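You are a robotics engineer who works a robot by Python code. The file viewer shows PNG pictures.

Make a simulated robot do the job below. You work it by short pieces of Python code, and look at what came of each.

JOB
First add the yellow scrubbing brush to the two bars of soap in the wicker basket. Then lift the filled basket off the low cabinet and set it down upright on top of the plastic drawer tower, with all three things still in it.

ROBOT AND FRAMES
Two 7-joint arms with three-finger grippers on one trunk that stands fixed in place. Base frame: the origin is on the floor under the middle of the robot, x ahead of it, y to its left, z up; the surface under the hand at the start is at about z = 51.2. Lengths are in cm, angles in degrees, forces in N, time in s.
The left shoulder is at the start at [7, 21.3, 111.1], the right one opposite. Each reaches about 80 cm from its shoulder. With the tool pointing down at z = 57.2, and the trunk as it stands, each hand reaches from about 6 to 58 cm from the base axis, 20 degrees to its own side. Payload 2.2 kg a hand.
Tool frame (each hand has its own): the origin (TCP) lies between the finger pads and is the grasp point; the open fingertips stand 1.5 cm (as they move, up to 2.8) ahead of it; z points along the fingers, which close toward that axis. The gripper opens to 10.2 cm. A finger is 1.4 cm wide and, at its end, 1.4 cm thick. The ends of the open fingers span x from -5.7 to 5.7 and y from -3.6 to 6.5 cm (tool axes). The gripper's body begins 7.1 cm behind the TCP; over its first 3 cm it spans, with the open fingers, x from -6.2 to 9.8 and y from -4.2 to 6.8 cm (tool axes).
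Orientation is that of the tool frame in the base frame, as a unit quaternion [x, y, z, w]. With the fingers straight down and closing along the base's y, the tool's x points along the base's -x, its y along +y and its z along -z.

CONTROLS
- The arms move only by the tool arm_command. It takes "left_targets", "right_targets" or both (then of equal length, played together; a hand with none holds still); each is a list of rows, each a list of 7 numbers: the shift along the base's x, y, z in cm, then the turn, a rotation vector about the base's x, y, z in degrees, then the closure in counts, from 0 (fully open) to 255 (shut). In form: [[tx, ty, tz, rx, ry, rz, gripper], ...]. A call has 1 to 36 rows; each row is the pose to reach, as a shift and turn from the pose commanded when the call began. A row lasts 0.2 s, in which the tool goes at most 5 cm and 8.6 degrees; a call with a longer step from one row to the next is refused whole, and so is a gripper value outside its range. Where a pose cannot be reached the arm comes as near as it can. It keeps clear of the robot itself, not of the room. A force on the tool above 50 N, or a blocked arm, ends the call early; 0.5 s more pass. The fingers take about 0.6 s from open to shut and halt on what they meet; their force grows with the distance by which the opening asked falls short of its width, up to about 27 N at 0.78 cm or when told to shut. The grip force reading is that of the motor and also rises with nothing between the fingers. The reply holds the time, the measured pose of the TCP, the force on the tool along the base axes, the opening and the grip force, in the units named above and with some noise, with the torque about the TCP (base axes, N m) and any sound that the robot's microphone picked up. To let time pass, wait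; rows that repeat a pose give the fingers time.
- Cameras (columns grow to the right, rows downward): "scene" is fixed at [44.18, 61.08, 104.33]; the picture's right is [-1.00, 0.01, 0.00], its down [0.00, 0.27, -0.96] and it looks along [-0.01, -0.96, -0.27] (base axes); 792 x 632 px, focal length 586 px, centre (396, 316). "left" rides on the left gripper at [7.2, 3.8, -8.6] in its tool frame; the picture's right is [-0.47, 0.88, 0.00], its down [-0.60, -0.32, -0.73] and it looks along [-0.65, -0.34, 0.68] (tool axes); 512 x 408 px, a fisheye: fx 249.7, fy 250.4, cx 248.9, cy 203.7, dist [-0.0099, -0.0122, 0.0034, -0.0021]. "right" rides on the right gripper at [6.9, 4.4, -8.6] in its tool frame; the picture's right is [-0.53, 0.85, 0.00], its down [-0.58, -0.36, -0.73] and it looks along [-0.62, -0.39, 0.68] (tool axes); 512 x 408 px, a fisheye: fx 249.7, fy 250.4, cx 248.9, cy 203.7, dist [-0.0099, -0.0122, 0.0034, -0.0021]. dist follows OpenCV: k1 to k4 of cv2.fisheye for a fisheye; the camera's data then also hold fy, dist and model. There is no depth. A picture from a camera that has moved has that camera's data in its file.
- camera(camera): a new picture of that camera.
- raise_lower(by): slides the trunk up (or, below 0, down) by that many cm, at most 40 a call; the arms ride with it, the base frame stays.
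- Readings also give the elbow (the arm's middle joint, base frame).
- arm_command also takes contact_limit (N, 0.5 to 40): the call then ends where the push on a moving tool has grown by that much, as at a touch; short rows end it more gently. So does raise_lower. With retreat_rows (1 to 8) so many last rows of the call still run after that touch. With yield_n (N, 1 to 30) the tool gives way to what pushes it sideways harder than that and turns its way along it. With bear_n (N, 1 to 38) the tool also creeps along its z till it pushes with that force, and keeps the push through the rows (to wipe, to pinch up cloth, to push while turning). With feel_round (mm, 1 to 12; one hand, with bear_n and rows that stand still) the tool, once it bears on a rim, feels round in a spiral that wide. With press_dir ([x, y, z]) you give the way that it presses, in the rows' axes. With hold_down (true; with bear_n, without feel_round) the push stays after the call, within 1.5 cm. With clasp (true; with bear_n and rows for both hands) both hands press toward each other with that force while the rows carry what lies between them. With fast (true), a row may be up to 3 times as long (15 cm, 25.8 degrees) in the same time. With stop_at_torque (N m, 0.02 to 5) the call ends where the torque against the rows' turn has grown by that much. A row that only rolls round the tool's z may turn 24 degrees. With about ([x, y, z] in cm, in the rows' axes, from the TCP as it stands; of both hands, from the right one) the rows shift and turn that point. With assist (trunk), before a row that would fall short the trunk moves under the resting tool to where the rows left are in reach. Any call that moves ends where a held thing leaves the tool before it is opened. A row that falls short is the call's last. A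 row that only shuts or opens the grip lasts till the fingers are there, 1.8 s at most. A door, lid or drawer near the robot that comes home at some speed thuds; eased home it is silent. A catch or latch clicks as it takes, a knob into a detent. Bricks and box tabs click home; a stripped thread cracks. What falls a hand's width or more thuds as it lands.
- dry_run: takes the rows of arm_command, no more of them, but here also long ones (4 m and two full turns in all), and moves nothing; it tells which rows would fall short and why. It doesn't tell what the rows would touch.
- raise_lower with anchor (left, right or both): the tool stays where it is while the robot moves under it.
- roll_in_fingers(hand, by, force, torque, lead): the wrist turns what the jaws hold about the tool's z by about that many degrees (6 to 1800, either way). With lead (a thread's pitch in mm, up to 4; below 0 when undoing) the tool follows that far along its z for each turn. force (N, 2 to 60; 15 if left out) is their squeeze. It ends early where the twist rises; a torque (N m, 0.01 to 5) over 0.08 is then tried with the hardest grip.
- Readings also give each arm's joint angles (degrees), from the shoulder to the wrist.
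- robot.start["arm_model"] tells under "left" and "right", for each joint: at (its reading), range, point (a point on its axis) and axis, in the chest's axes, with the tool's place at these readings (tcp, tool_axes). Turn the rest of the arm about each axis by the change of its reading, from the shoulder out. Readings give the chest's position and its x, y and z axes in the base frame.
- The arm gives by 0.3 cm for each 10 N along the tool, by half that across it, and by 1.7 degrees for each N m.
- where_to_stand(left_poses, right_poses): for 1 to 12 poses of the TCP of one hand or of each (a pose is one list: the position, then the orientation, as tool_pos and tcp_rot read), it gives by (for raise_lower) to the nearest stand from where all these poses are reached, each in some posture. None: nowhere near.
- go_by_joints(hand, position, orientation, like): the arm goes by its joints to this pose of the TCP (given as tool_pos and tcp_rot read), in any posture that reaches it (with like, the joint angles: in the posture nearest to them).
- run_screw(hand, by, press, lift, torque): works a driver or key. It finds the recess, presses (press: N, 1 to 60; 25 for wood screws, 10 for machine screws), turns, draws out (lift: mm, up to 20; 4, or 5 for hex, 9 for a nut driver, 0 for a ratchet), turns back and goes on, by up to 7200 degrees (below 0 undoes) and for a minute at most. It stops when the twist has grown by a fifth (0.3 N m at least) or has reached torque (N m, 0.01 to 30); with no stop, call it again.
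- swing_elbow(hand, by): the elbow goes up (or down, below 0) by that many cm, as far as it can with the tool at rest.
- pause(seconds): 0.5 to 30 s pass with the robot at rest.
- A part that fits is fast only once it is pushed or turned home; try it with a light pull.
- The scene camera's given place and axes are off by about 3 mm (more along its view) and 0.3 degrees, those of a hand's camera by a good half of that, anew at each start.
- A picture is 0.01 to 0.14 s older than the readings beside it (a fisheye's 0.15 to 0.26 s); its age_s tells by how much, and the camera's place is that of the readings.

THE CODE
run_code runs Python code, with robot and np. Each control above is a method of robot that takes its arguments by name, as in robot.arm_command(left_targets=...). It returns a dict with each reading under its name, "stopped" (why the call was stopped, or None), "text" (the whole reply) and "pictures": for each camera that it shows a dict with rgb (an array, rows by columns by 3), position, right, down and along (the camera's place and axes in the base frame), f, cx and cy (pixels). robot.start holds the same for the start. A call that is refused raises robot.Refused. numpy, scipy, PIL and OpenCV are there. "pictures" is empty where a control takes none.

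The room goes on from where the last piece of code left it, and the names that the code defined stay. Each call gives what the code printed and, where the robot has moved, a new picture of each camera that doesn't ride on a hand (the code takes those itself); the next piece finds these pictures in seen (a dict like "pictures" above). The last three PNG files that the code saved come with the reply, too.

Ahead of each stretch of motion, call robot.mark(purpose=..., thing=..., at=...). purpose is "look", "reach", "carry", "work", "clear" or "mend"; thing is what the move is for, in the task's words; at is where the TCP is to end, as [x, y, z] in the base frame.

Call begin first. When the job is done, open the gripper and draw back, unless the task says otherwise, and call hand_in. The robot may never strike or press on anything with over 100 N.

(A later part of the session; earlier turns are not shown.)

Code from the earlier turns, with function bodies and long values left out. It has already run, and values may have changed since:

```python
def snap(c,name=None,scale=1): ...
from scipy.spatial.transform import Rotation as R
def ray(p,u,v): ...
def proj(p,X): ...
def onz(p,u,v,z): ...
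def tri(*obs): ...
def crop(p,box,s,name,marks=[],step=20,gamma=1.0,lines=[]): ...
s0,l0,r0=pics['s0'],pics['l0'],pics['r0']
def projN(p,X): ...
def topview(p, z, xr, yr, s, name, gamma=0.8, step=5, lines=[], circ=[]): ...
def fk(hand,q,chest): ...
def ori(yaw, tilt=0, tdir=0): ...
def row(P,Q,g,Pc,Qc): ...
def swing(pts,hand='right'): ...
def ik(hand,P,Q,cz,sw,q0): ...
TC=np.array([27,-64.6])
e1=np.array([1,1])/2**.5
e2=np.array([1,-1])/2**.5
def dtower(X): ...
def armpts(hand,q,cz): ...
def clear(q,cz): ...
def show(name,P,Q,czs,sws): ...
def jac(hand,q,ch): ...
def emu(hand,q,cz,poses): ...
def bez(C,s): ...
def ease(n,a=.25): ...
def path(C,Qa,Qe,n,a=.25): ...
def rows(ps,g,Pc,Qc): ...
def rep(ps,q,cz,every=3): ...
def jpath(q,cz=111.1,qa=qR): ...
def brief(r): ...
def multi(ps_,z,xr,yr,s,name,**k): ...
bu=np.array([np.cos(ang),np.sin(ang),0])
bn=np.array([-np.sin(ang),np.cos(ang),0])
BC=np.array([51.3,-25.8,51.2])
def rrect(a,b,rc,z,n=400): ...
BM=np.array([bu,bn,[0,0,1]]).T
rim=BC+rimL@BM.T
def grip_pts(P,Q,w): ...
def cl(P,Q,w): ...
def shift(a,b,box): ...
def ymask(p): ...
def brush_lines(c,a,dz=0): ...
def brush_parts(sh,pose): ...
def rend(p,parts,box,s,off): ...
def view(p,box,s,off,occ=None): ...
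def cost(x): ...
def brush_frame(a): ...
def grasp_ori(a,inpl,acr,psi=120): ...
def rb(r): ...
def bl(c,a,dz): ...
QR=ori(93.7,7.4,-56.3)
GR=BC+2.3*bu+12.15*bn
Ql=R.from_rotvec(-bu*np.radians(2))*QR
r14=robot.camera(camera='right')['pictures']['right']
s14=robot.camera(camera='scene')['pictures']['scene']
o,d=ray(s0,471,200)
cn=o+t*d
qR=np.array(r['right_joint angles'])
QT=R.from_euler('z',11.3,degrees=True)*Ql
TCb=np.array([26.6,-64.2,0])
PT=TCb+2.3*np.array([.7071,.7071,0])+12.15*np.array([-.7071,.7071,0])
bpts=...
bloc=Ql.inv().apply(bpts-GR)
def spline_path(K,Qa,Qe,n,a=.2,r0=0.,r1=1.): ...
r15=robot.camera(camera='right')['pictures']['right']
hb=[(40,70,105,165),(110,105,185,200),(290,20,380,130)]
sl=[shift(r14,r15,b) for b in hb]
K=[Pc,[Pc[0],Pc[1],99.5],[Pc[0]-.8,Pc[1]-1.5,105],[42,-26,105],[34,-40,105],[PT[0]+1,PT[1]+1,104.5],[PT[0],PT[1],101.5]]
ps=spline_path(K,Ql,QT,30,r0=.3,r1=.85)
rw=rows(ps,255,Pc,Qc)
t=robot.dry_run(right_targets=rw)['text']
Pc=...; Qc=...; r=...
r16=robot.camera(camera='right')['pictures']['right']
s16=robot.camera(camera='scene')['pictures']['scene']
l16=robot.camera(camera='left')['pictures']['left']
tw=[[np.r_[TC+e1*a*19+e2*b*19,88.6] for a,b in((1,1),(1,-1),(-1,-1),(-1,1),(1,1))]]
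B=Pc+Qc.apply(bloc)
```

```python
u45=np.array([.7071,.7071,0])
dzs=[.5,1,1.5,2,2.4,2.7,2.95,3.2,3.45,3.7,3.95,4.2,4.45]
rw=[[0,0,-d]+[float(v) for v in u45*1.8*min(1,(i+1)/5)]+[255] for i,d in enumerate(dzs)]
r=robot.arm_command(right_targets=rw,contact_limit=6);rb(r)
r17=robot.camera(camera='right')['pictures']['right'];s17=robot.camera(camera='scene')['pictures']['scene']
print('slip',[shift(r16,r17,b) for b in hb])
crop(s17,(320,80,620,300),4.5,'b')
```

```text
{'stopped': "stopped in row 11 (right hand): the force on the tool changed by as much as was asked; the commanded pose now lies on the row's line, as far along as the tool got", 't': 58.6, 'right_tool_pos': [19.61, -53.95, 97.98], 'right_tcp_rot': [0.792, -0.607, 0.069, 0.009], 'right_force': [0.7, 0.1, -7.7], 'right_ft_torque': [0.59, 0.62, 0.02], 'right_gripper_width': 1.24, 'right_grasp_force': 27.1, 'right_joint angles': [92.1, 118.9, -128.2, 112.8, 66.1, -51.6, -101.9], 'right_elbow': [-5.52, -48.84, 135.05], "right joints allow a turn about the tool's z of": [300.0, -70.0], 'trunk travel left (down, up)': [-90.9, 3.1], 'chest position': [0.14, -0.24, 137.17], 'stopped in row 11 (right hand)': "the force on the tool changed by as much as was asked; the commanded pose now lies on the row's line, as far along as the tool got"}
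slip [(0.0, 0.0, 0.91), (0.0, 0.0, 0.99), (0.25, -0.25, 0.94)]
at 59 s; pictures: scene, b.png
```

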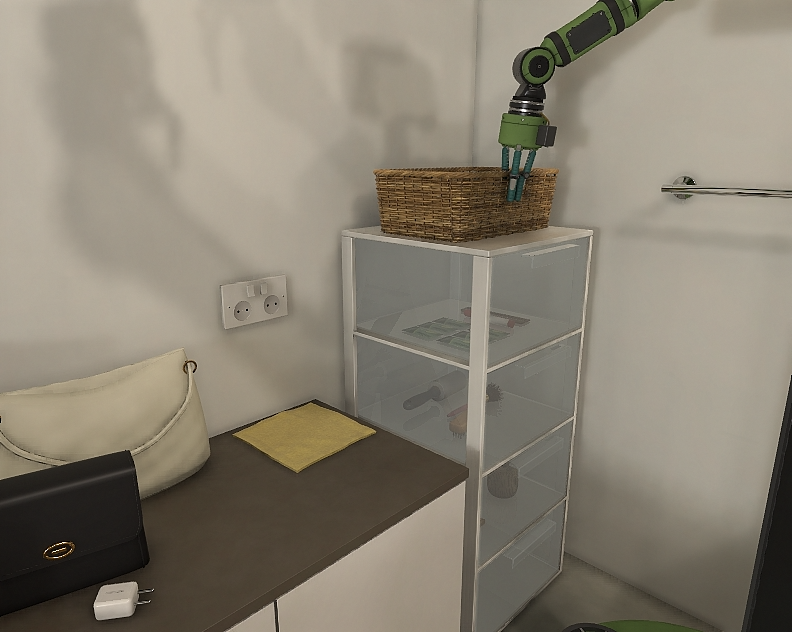

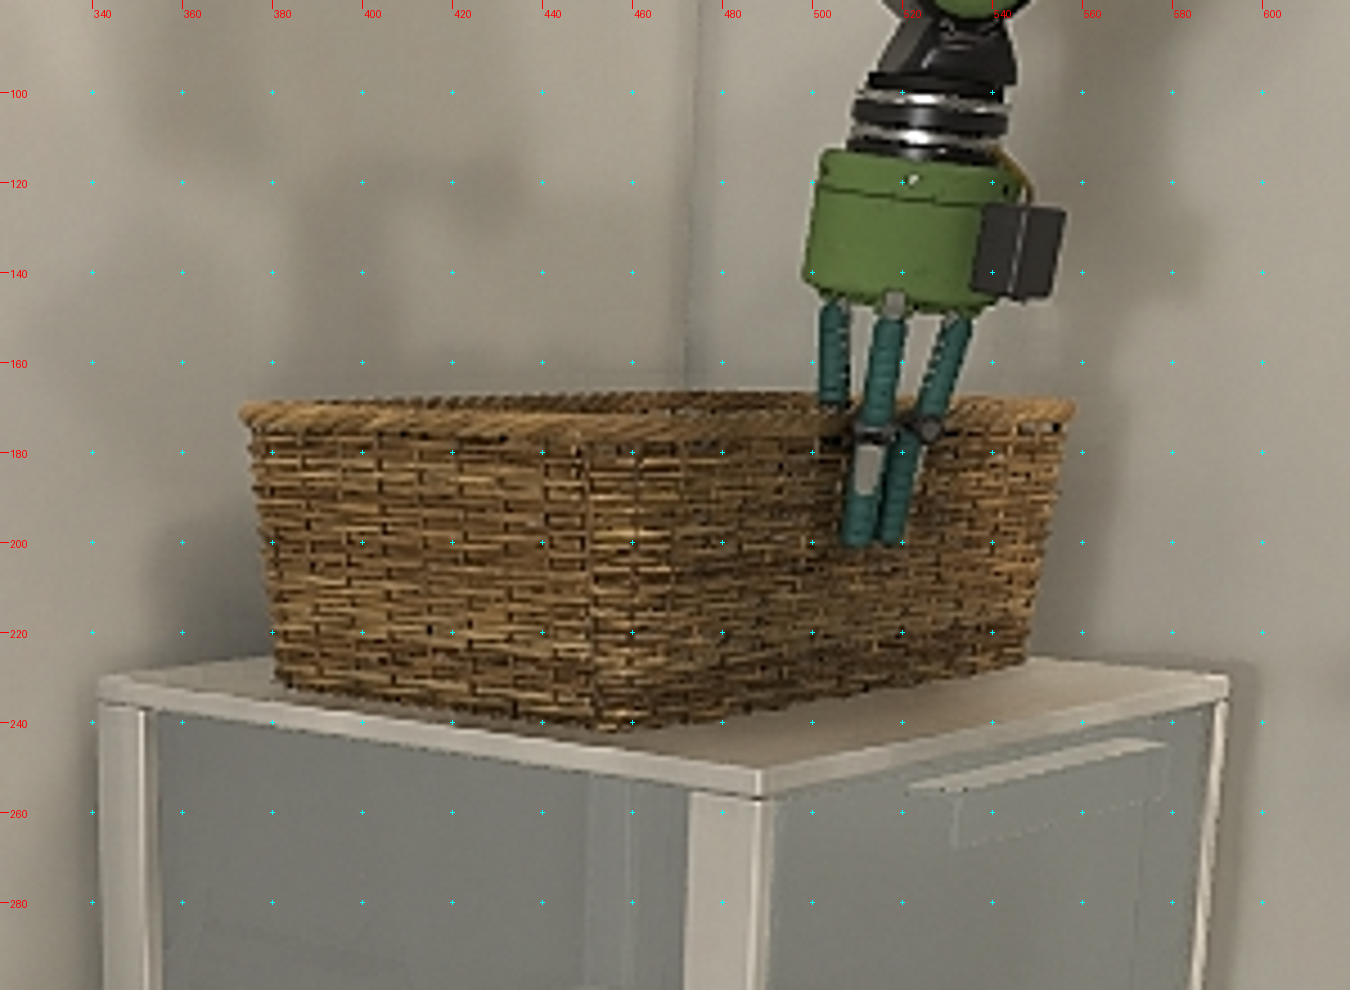

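```python
r=robot.arm_command(right_targets=[[0,0,-d]+[float(v) for v in u45*a]+[255] for d,a in((.15,.3),(.3,.6))]);rb(r)
```

```text
{'stopped': None, 't': 59.3, 'right_tool_pos': [19.46, -54.08, 97.94], 'right_tcp_rot': [0.792, -0.606, 0.068, 0.008], 'right_force': [1.3, 0.5, 0.0], 'right_ft_torque': [0.32, 0.38, 0.01], 'right_gripper_width': 1.24, 'right_grasp_force': 27.2, 'right_joint angles': [91.9, 118.7, -128.3, 112.2, 66.6, -51.2, -102.5], 'right_elbow': [-5.49, -49.0, 134.85], "right joints allow a turn about the tool's z of": [300.0, -70.0], 'trunk travel left (down, up)': [-90.9, 3.1], 'chest position': [0.01, 0.01, 137.27]}
at 59 s; pictures: scene
```

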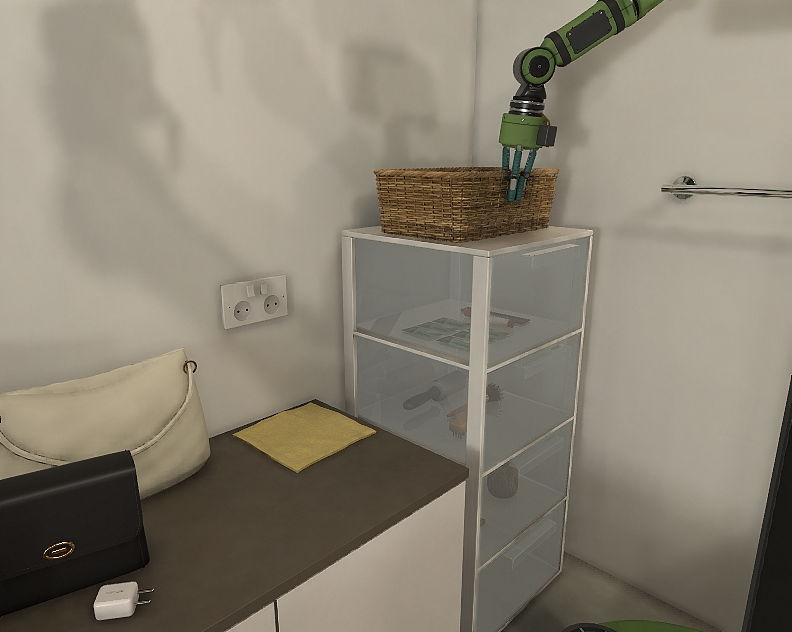

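```python
Pc=np.array(r['right_tool_pos']);Qc=R.from_quat(r['right_tcp_rot']);tz=Qc.apply([0,0,1])
E=Pc-10*tz+[1,1,10]
ps=[(Pc,Qc)]*3+path([Pc,Pc-12*tz,E],Qc,Qc,8)
rw=rows(ps,[205,150,100,100,100,100,100,70,30,0,0],Pc,Qc)
t=robot.dry_run(right_targets=rw)['text'];print(t);rep(ps,r['right_joint angles'],137.2,5)
assert 'every' in t
robot.mark(purpose='clear',thing='wicker basket',at=[float(v) for v in E])
r=robot.arm_command(right_targets=rw);rb(r)
r18=robot.camera(camera='right')['pictures']['right'];s18=robot.camera(camera='scene')['pictures']['scene'];l18=robot.camera(camera='left')['pictures']['left']
for nm,box in dict(bag=(100,420,180,470),black=(35,535,80,565),ch=(92,580,155,622),tower=(465,340,510,390),towertop=(560,225,600,262)).items(): print(nm,shift(s0,s18,box))
print('basket',shift(s17,s18,(385,175,470,230)))
crop(r18,(0,0,512,408),2,'a',gamma=.7)
crop(s18,(320,0,620,300),3.5,'b')
crop(l18,(0,60,200,220),6,'c',gamma=.7)
```

```text
every row is in reach
   0 [ 19. -54.  98.] [  92.  119. -128.  112.   66.  -51. -102.] elb [ -5. -49. 135.] sw 23.0 [6.9, 30.7] 0.0
   5 [ 19. -53. 105.] [  88.  126. -113.  121.   72.  -63. -106.] elb [ -9. -47. 136.] sw 15.0 [13.6, 30.7] 0.0
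   10 [ 19. -52. 118.] [  87.  130.  -85.  128.   88.  -85. -107.] elb [-10. -46. 138.] sw 0.0 [26.8, 30.7] 0.01
{'stopped': None, 't': 63.5, 'right_tool_pos': [19.42, -52.09, 117.69], 'right_tcp_rot': [0.793, -0.606, 0.059, 0.009], 'right_force': [-0.7, -0.3, 0.2], 'right_ft_torque': [-0.01, 0.01, -0.03], 'right_gripper_width': 9.98, 'right_grasp_force': 0.0, 'right_joint angles': [88.2, 129.5, -86.4, 127.5, 87.5, -86.1, -107.0], 'right_elbow': [-9.87, -46.42, 138.18], "right joints allow a turn about the tool's z of": [280.0, -60.0], 'trunk travel left (down, up)': [-91.0, 3.0], 'chest position': [0.04, -0.02, 137.54]}
bag (0.0, 0.0, 1.0)
black (0.0, 0.0, 1.0)
ch (0.0, 0.0, 1.0)
tower (0.0, 0.0, 0.84)
towertop (0.0, 0.0, 0.93)
basket (1.0, 0.0, 0.88)
at 64 s; pictures: scene, a.png, b.png, c.png
```

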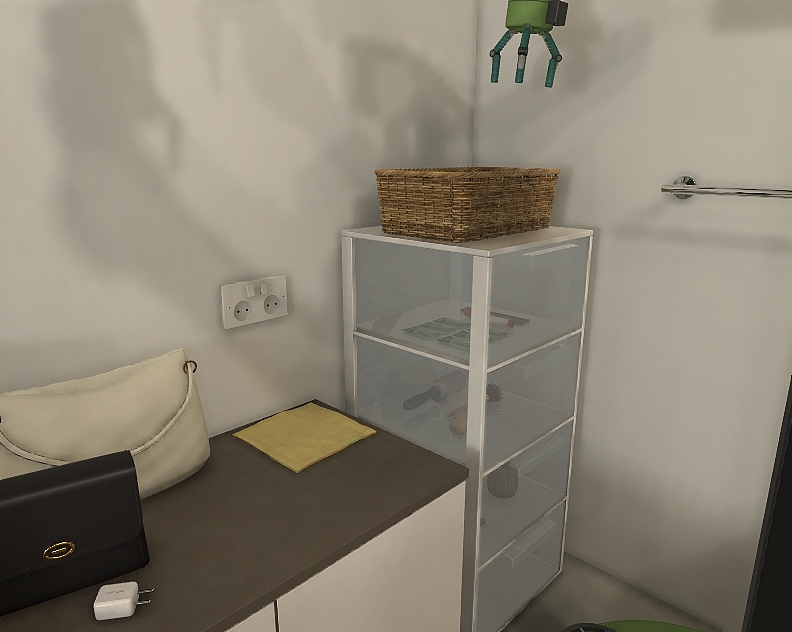

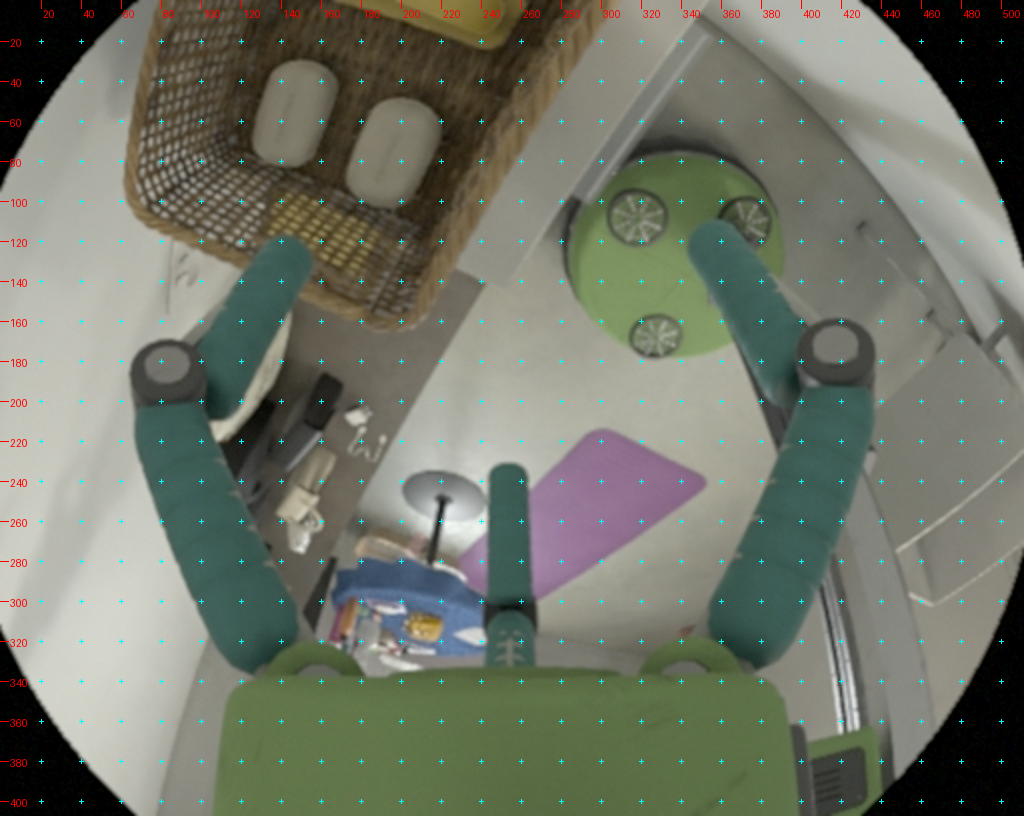

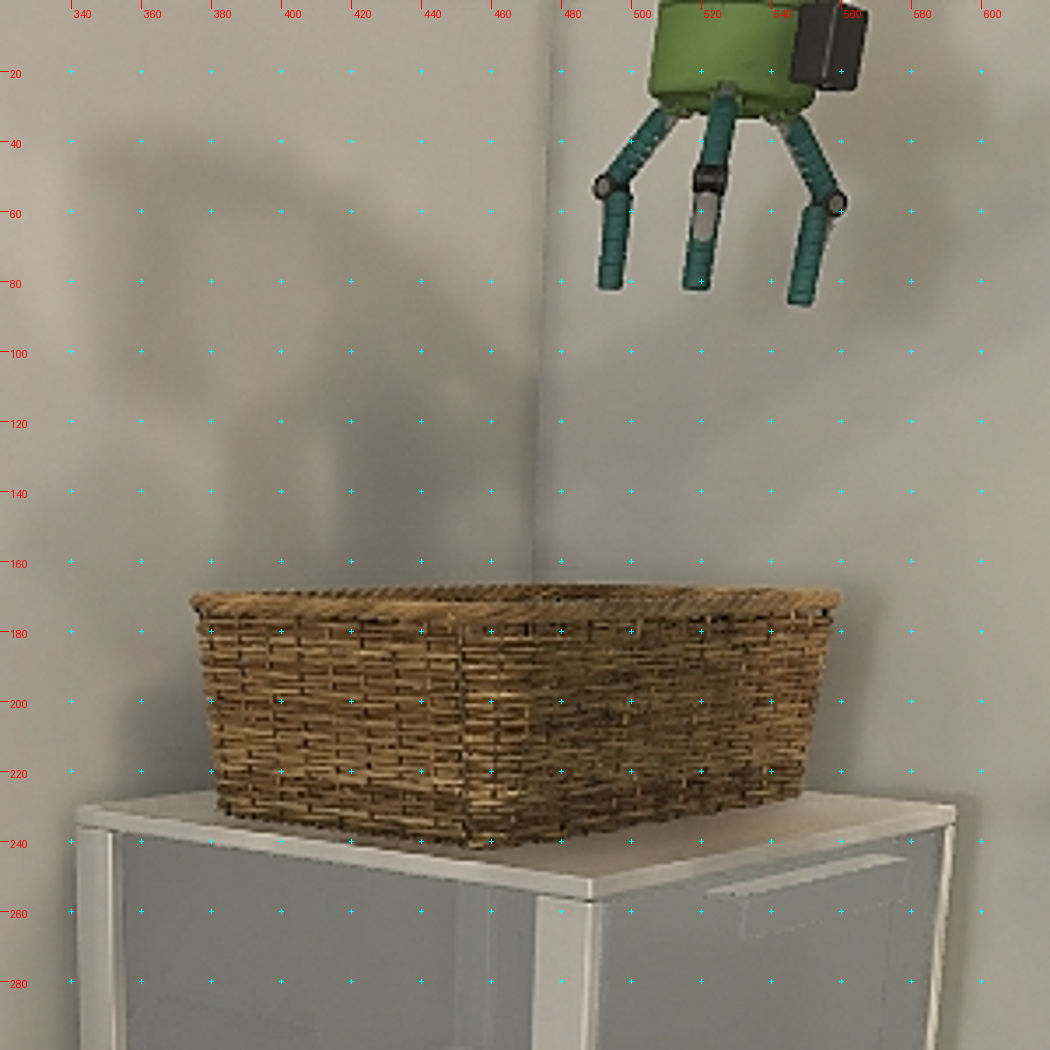

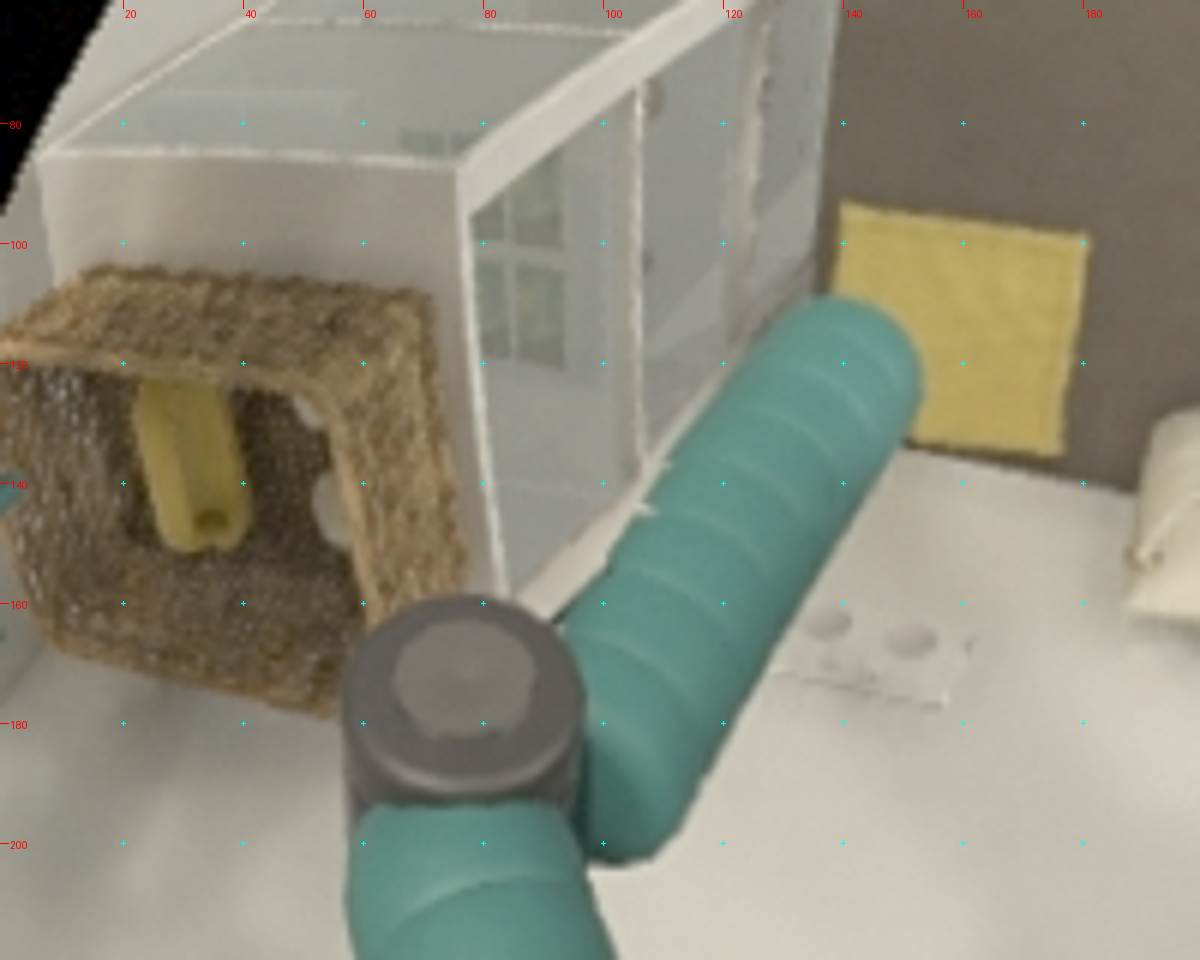

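Request:
hand_in()

```text
Handed in.
```

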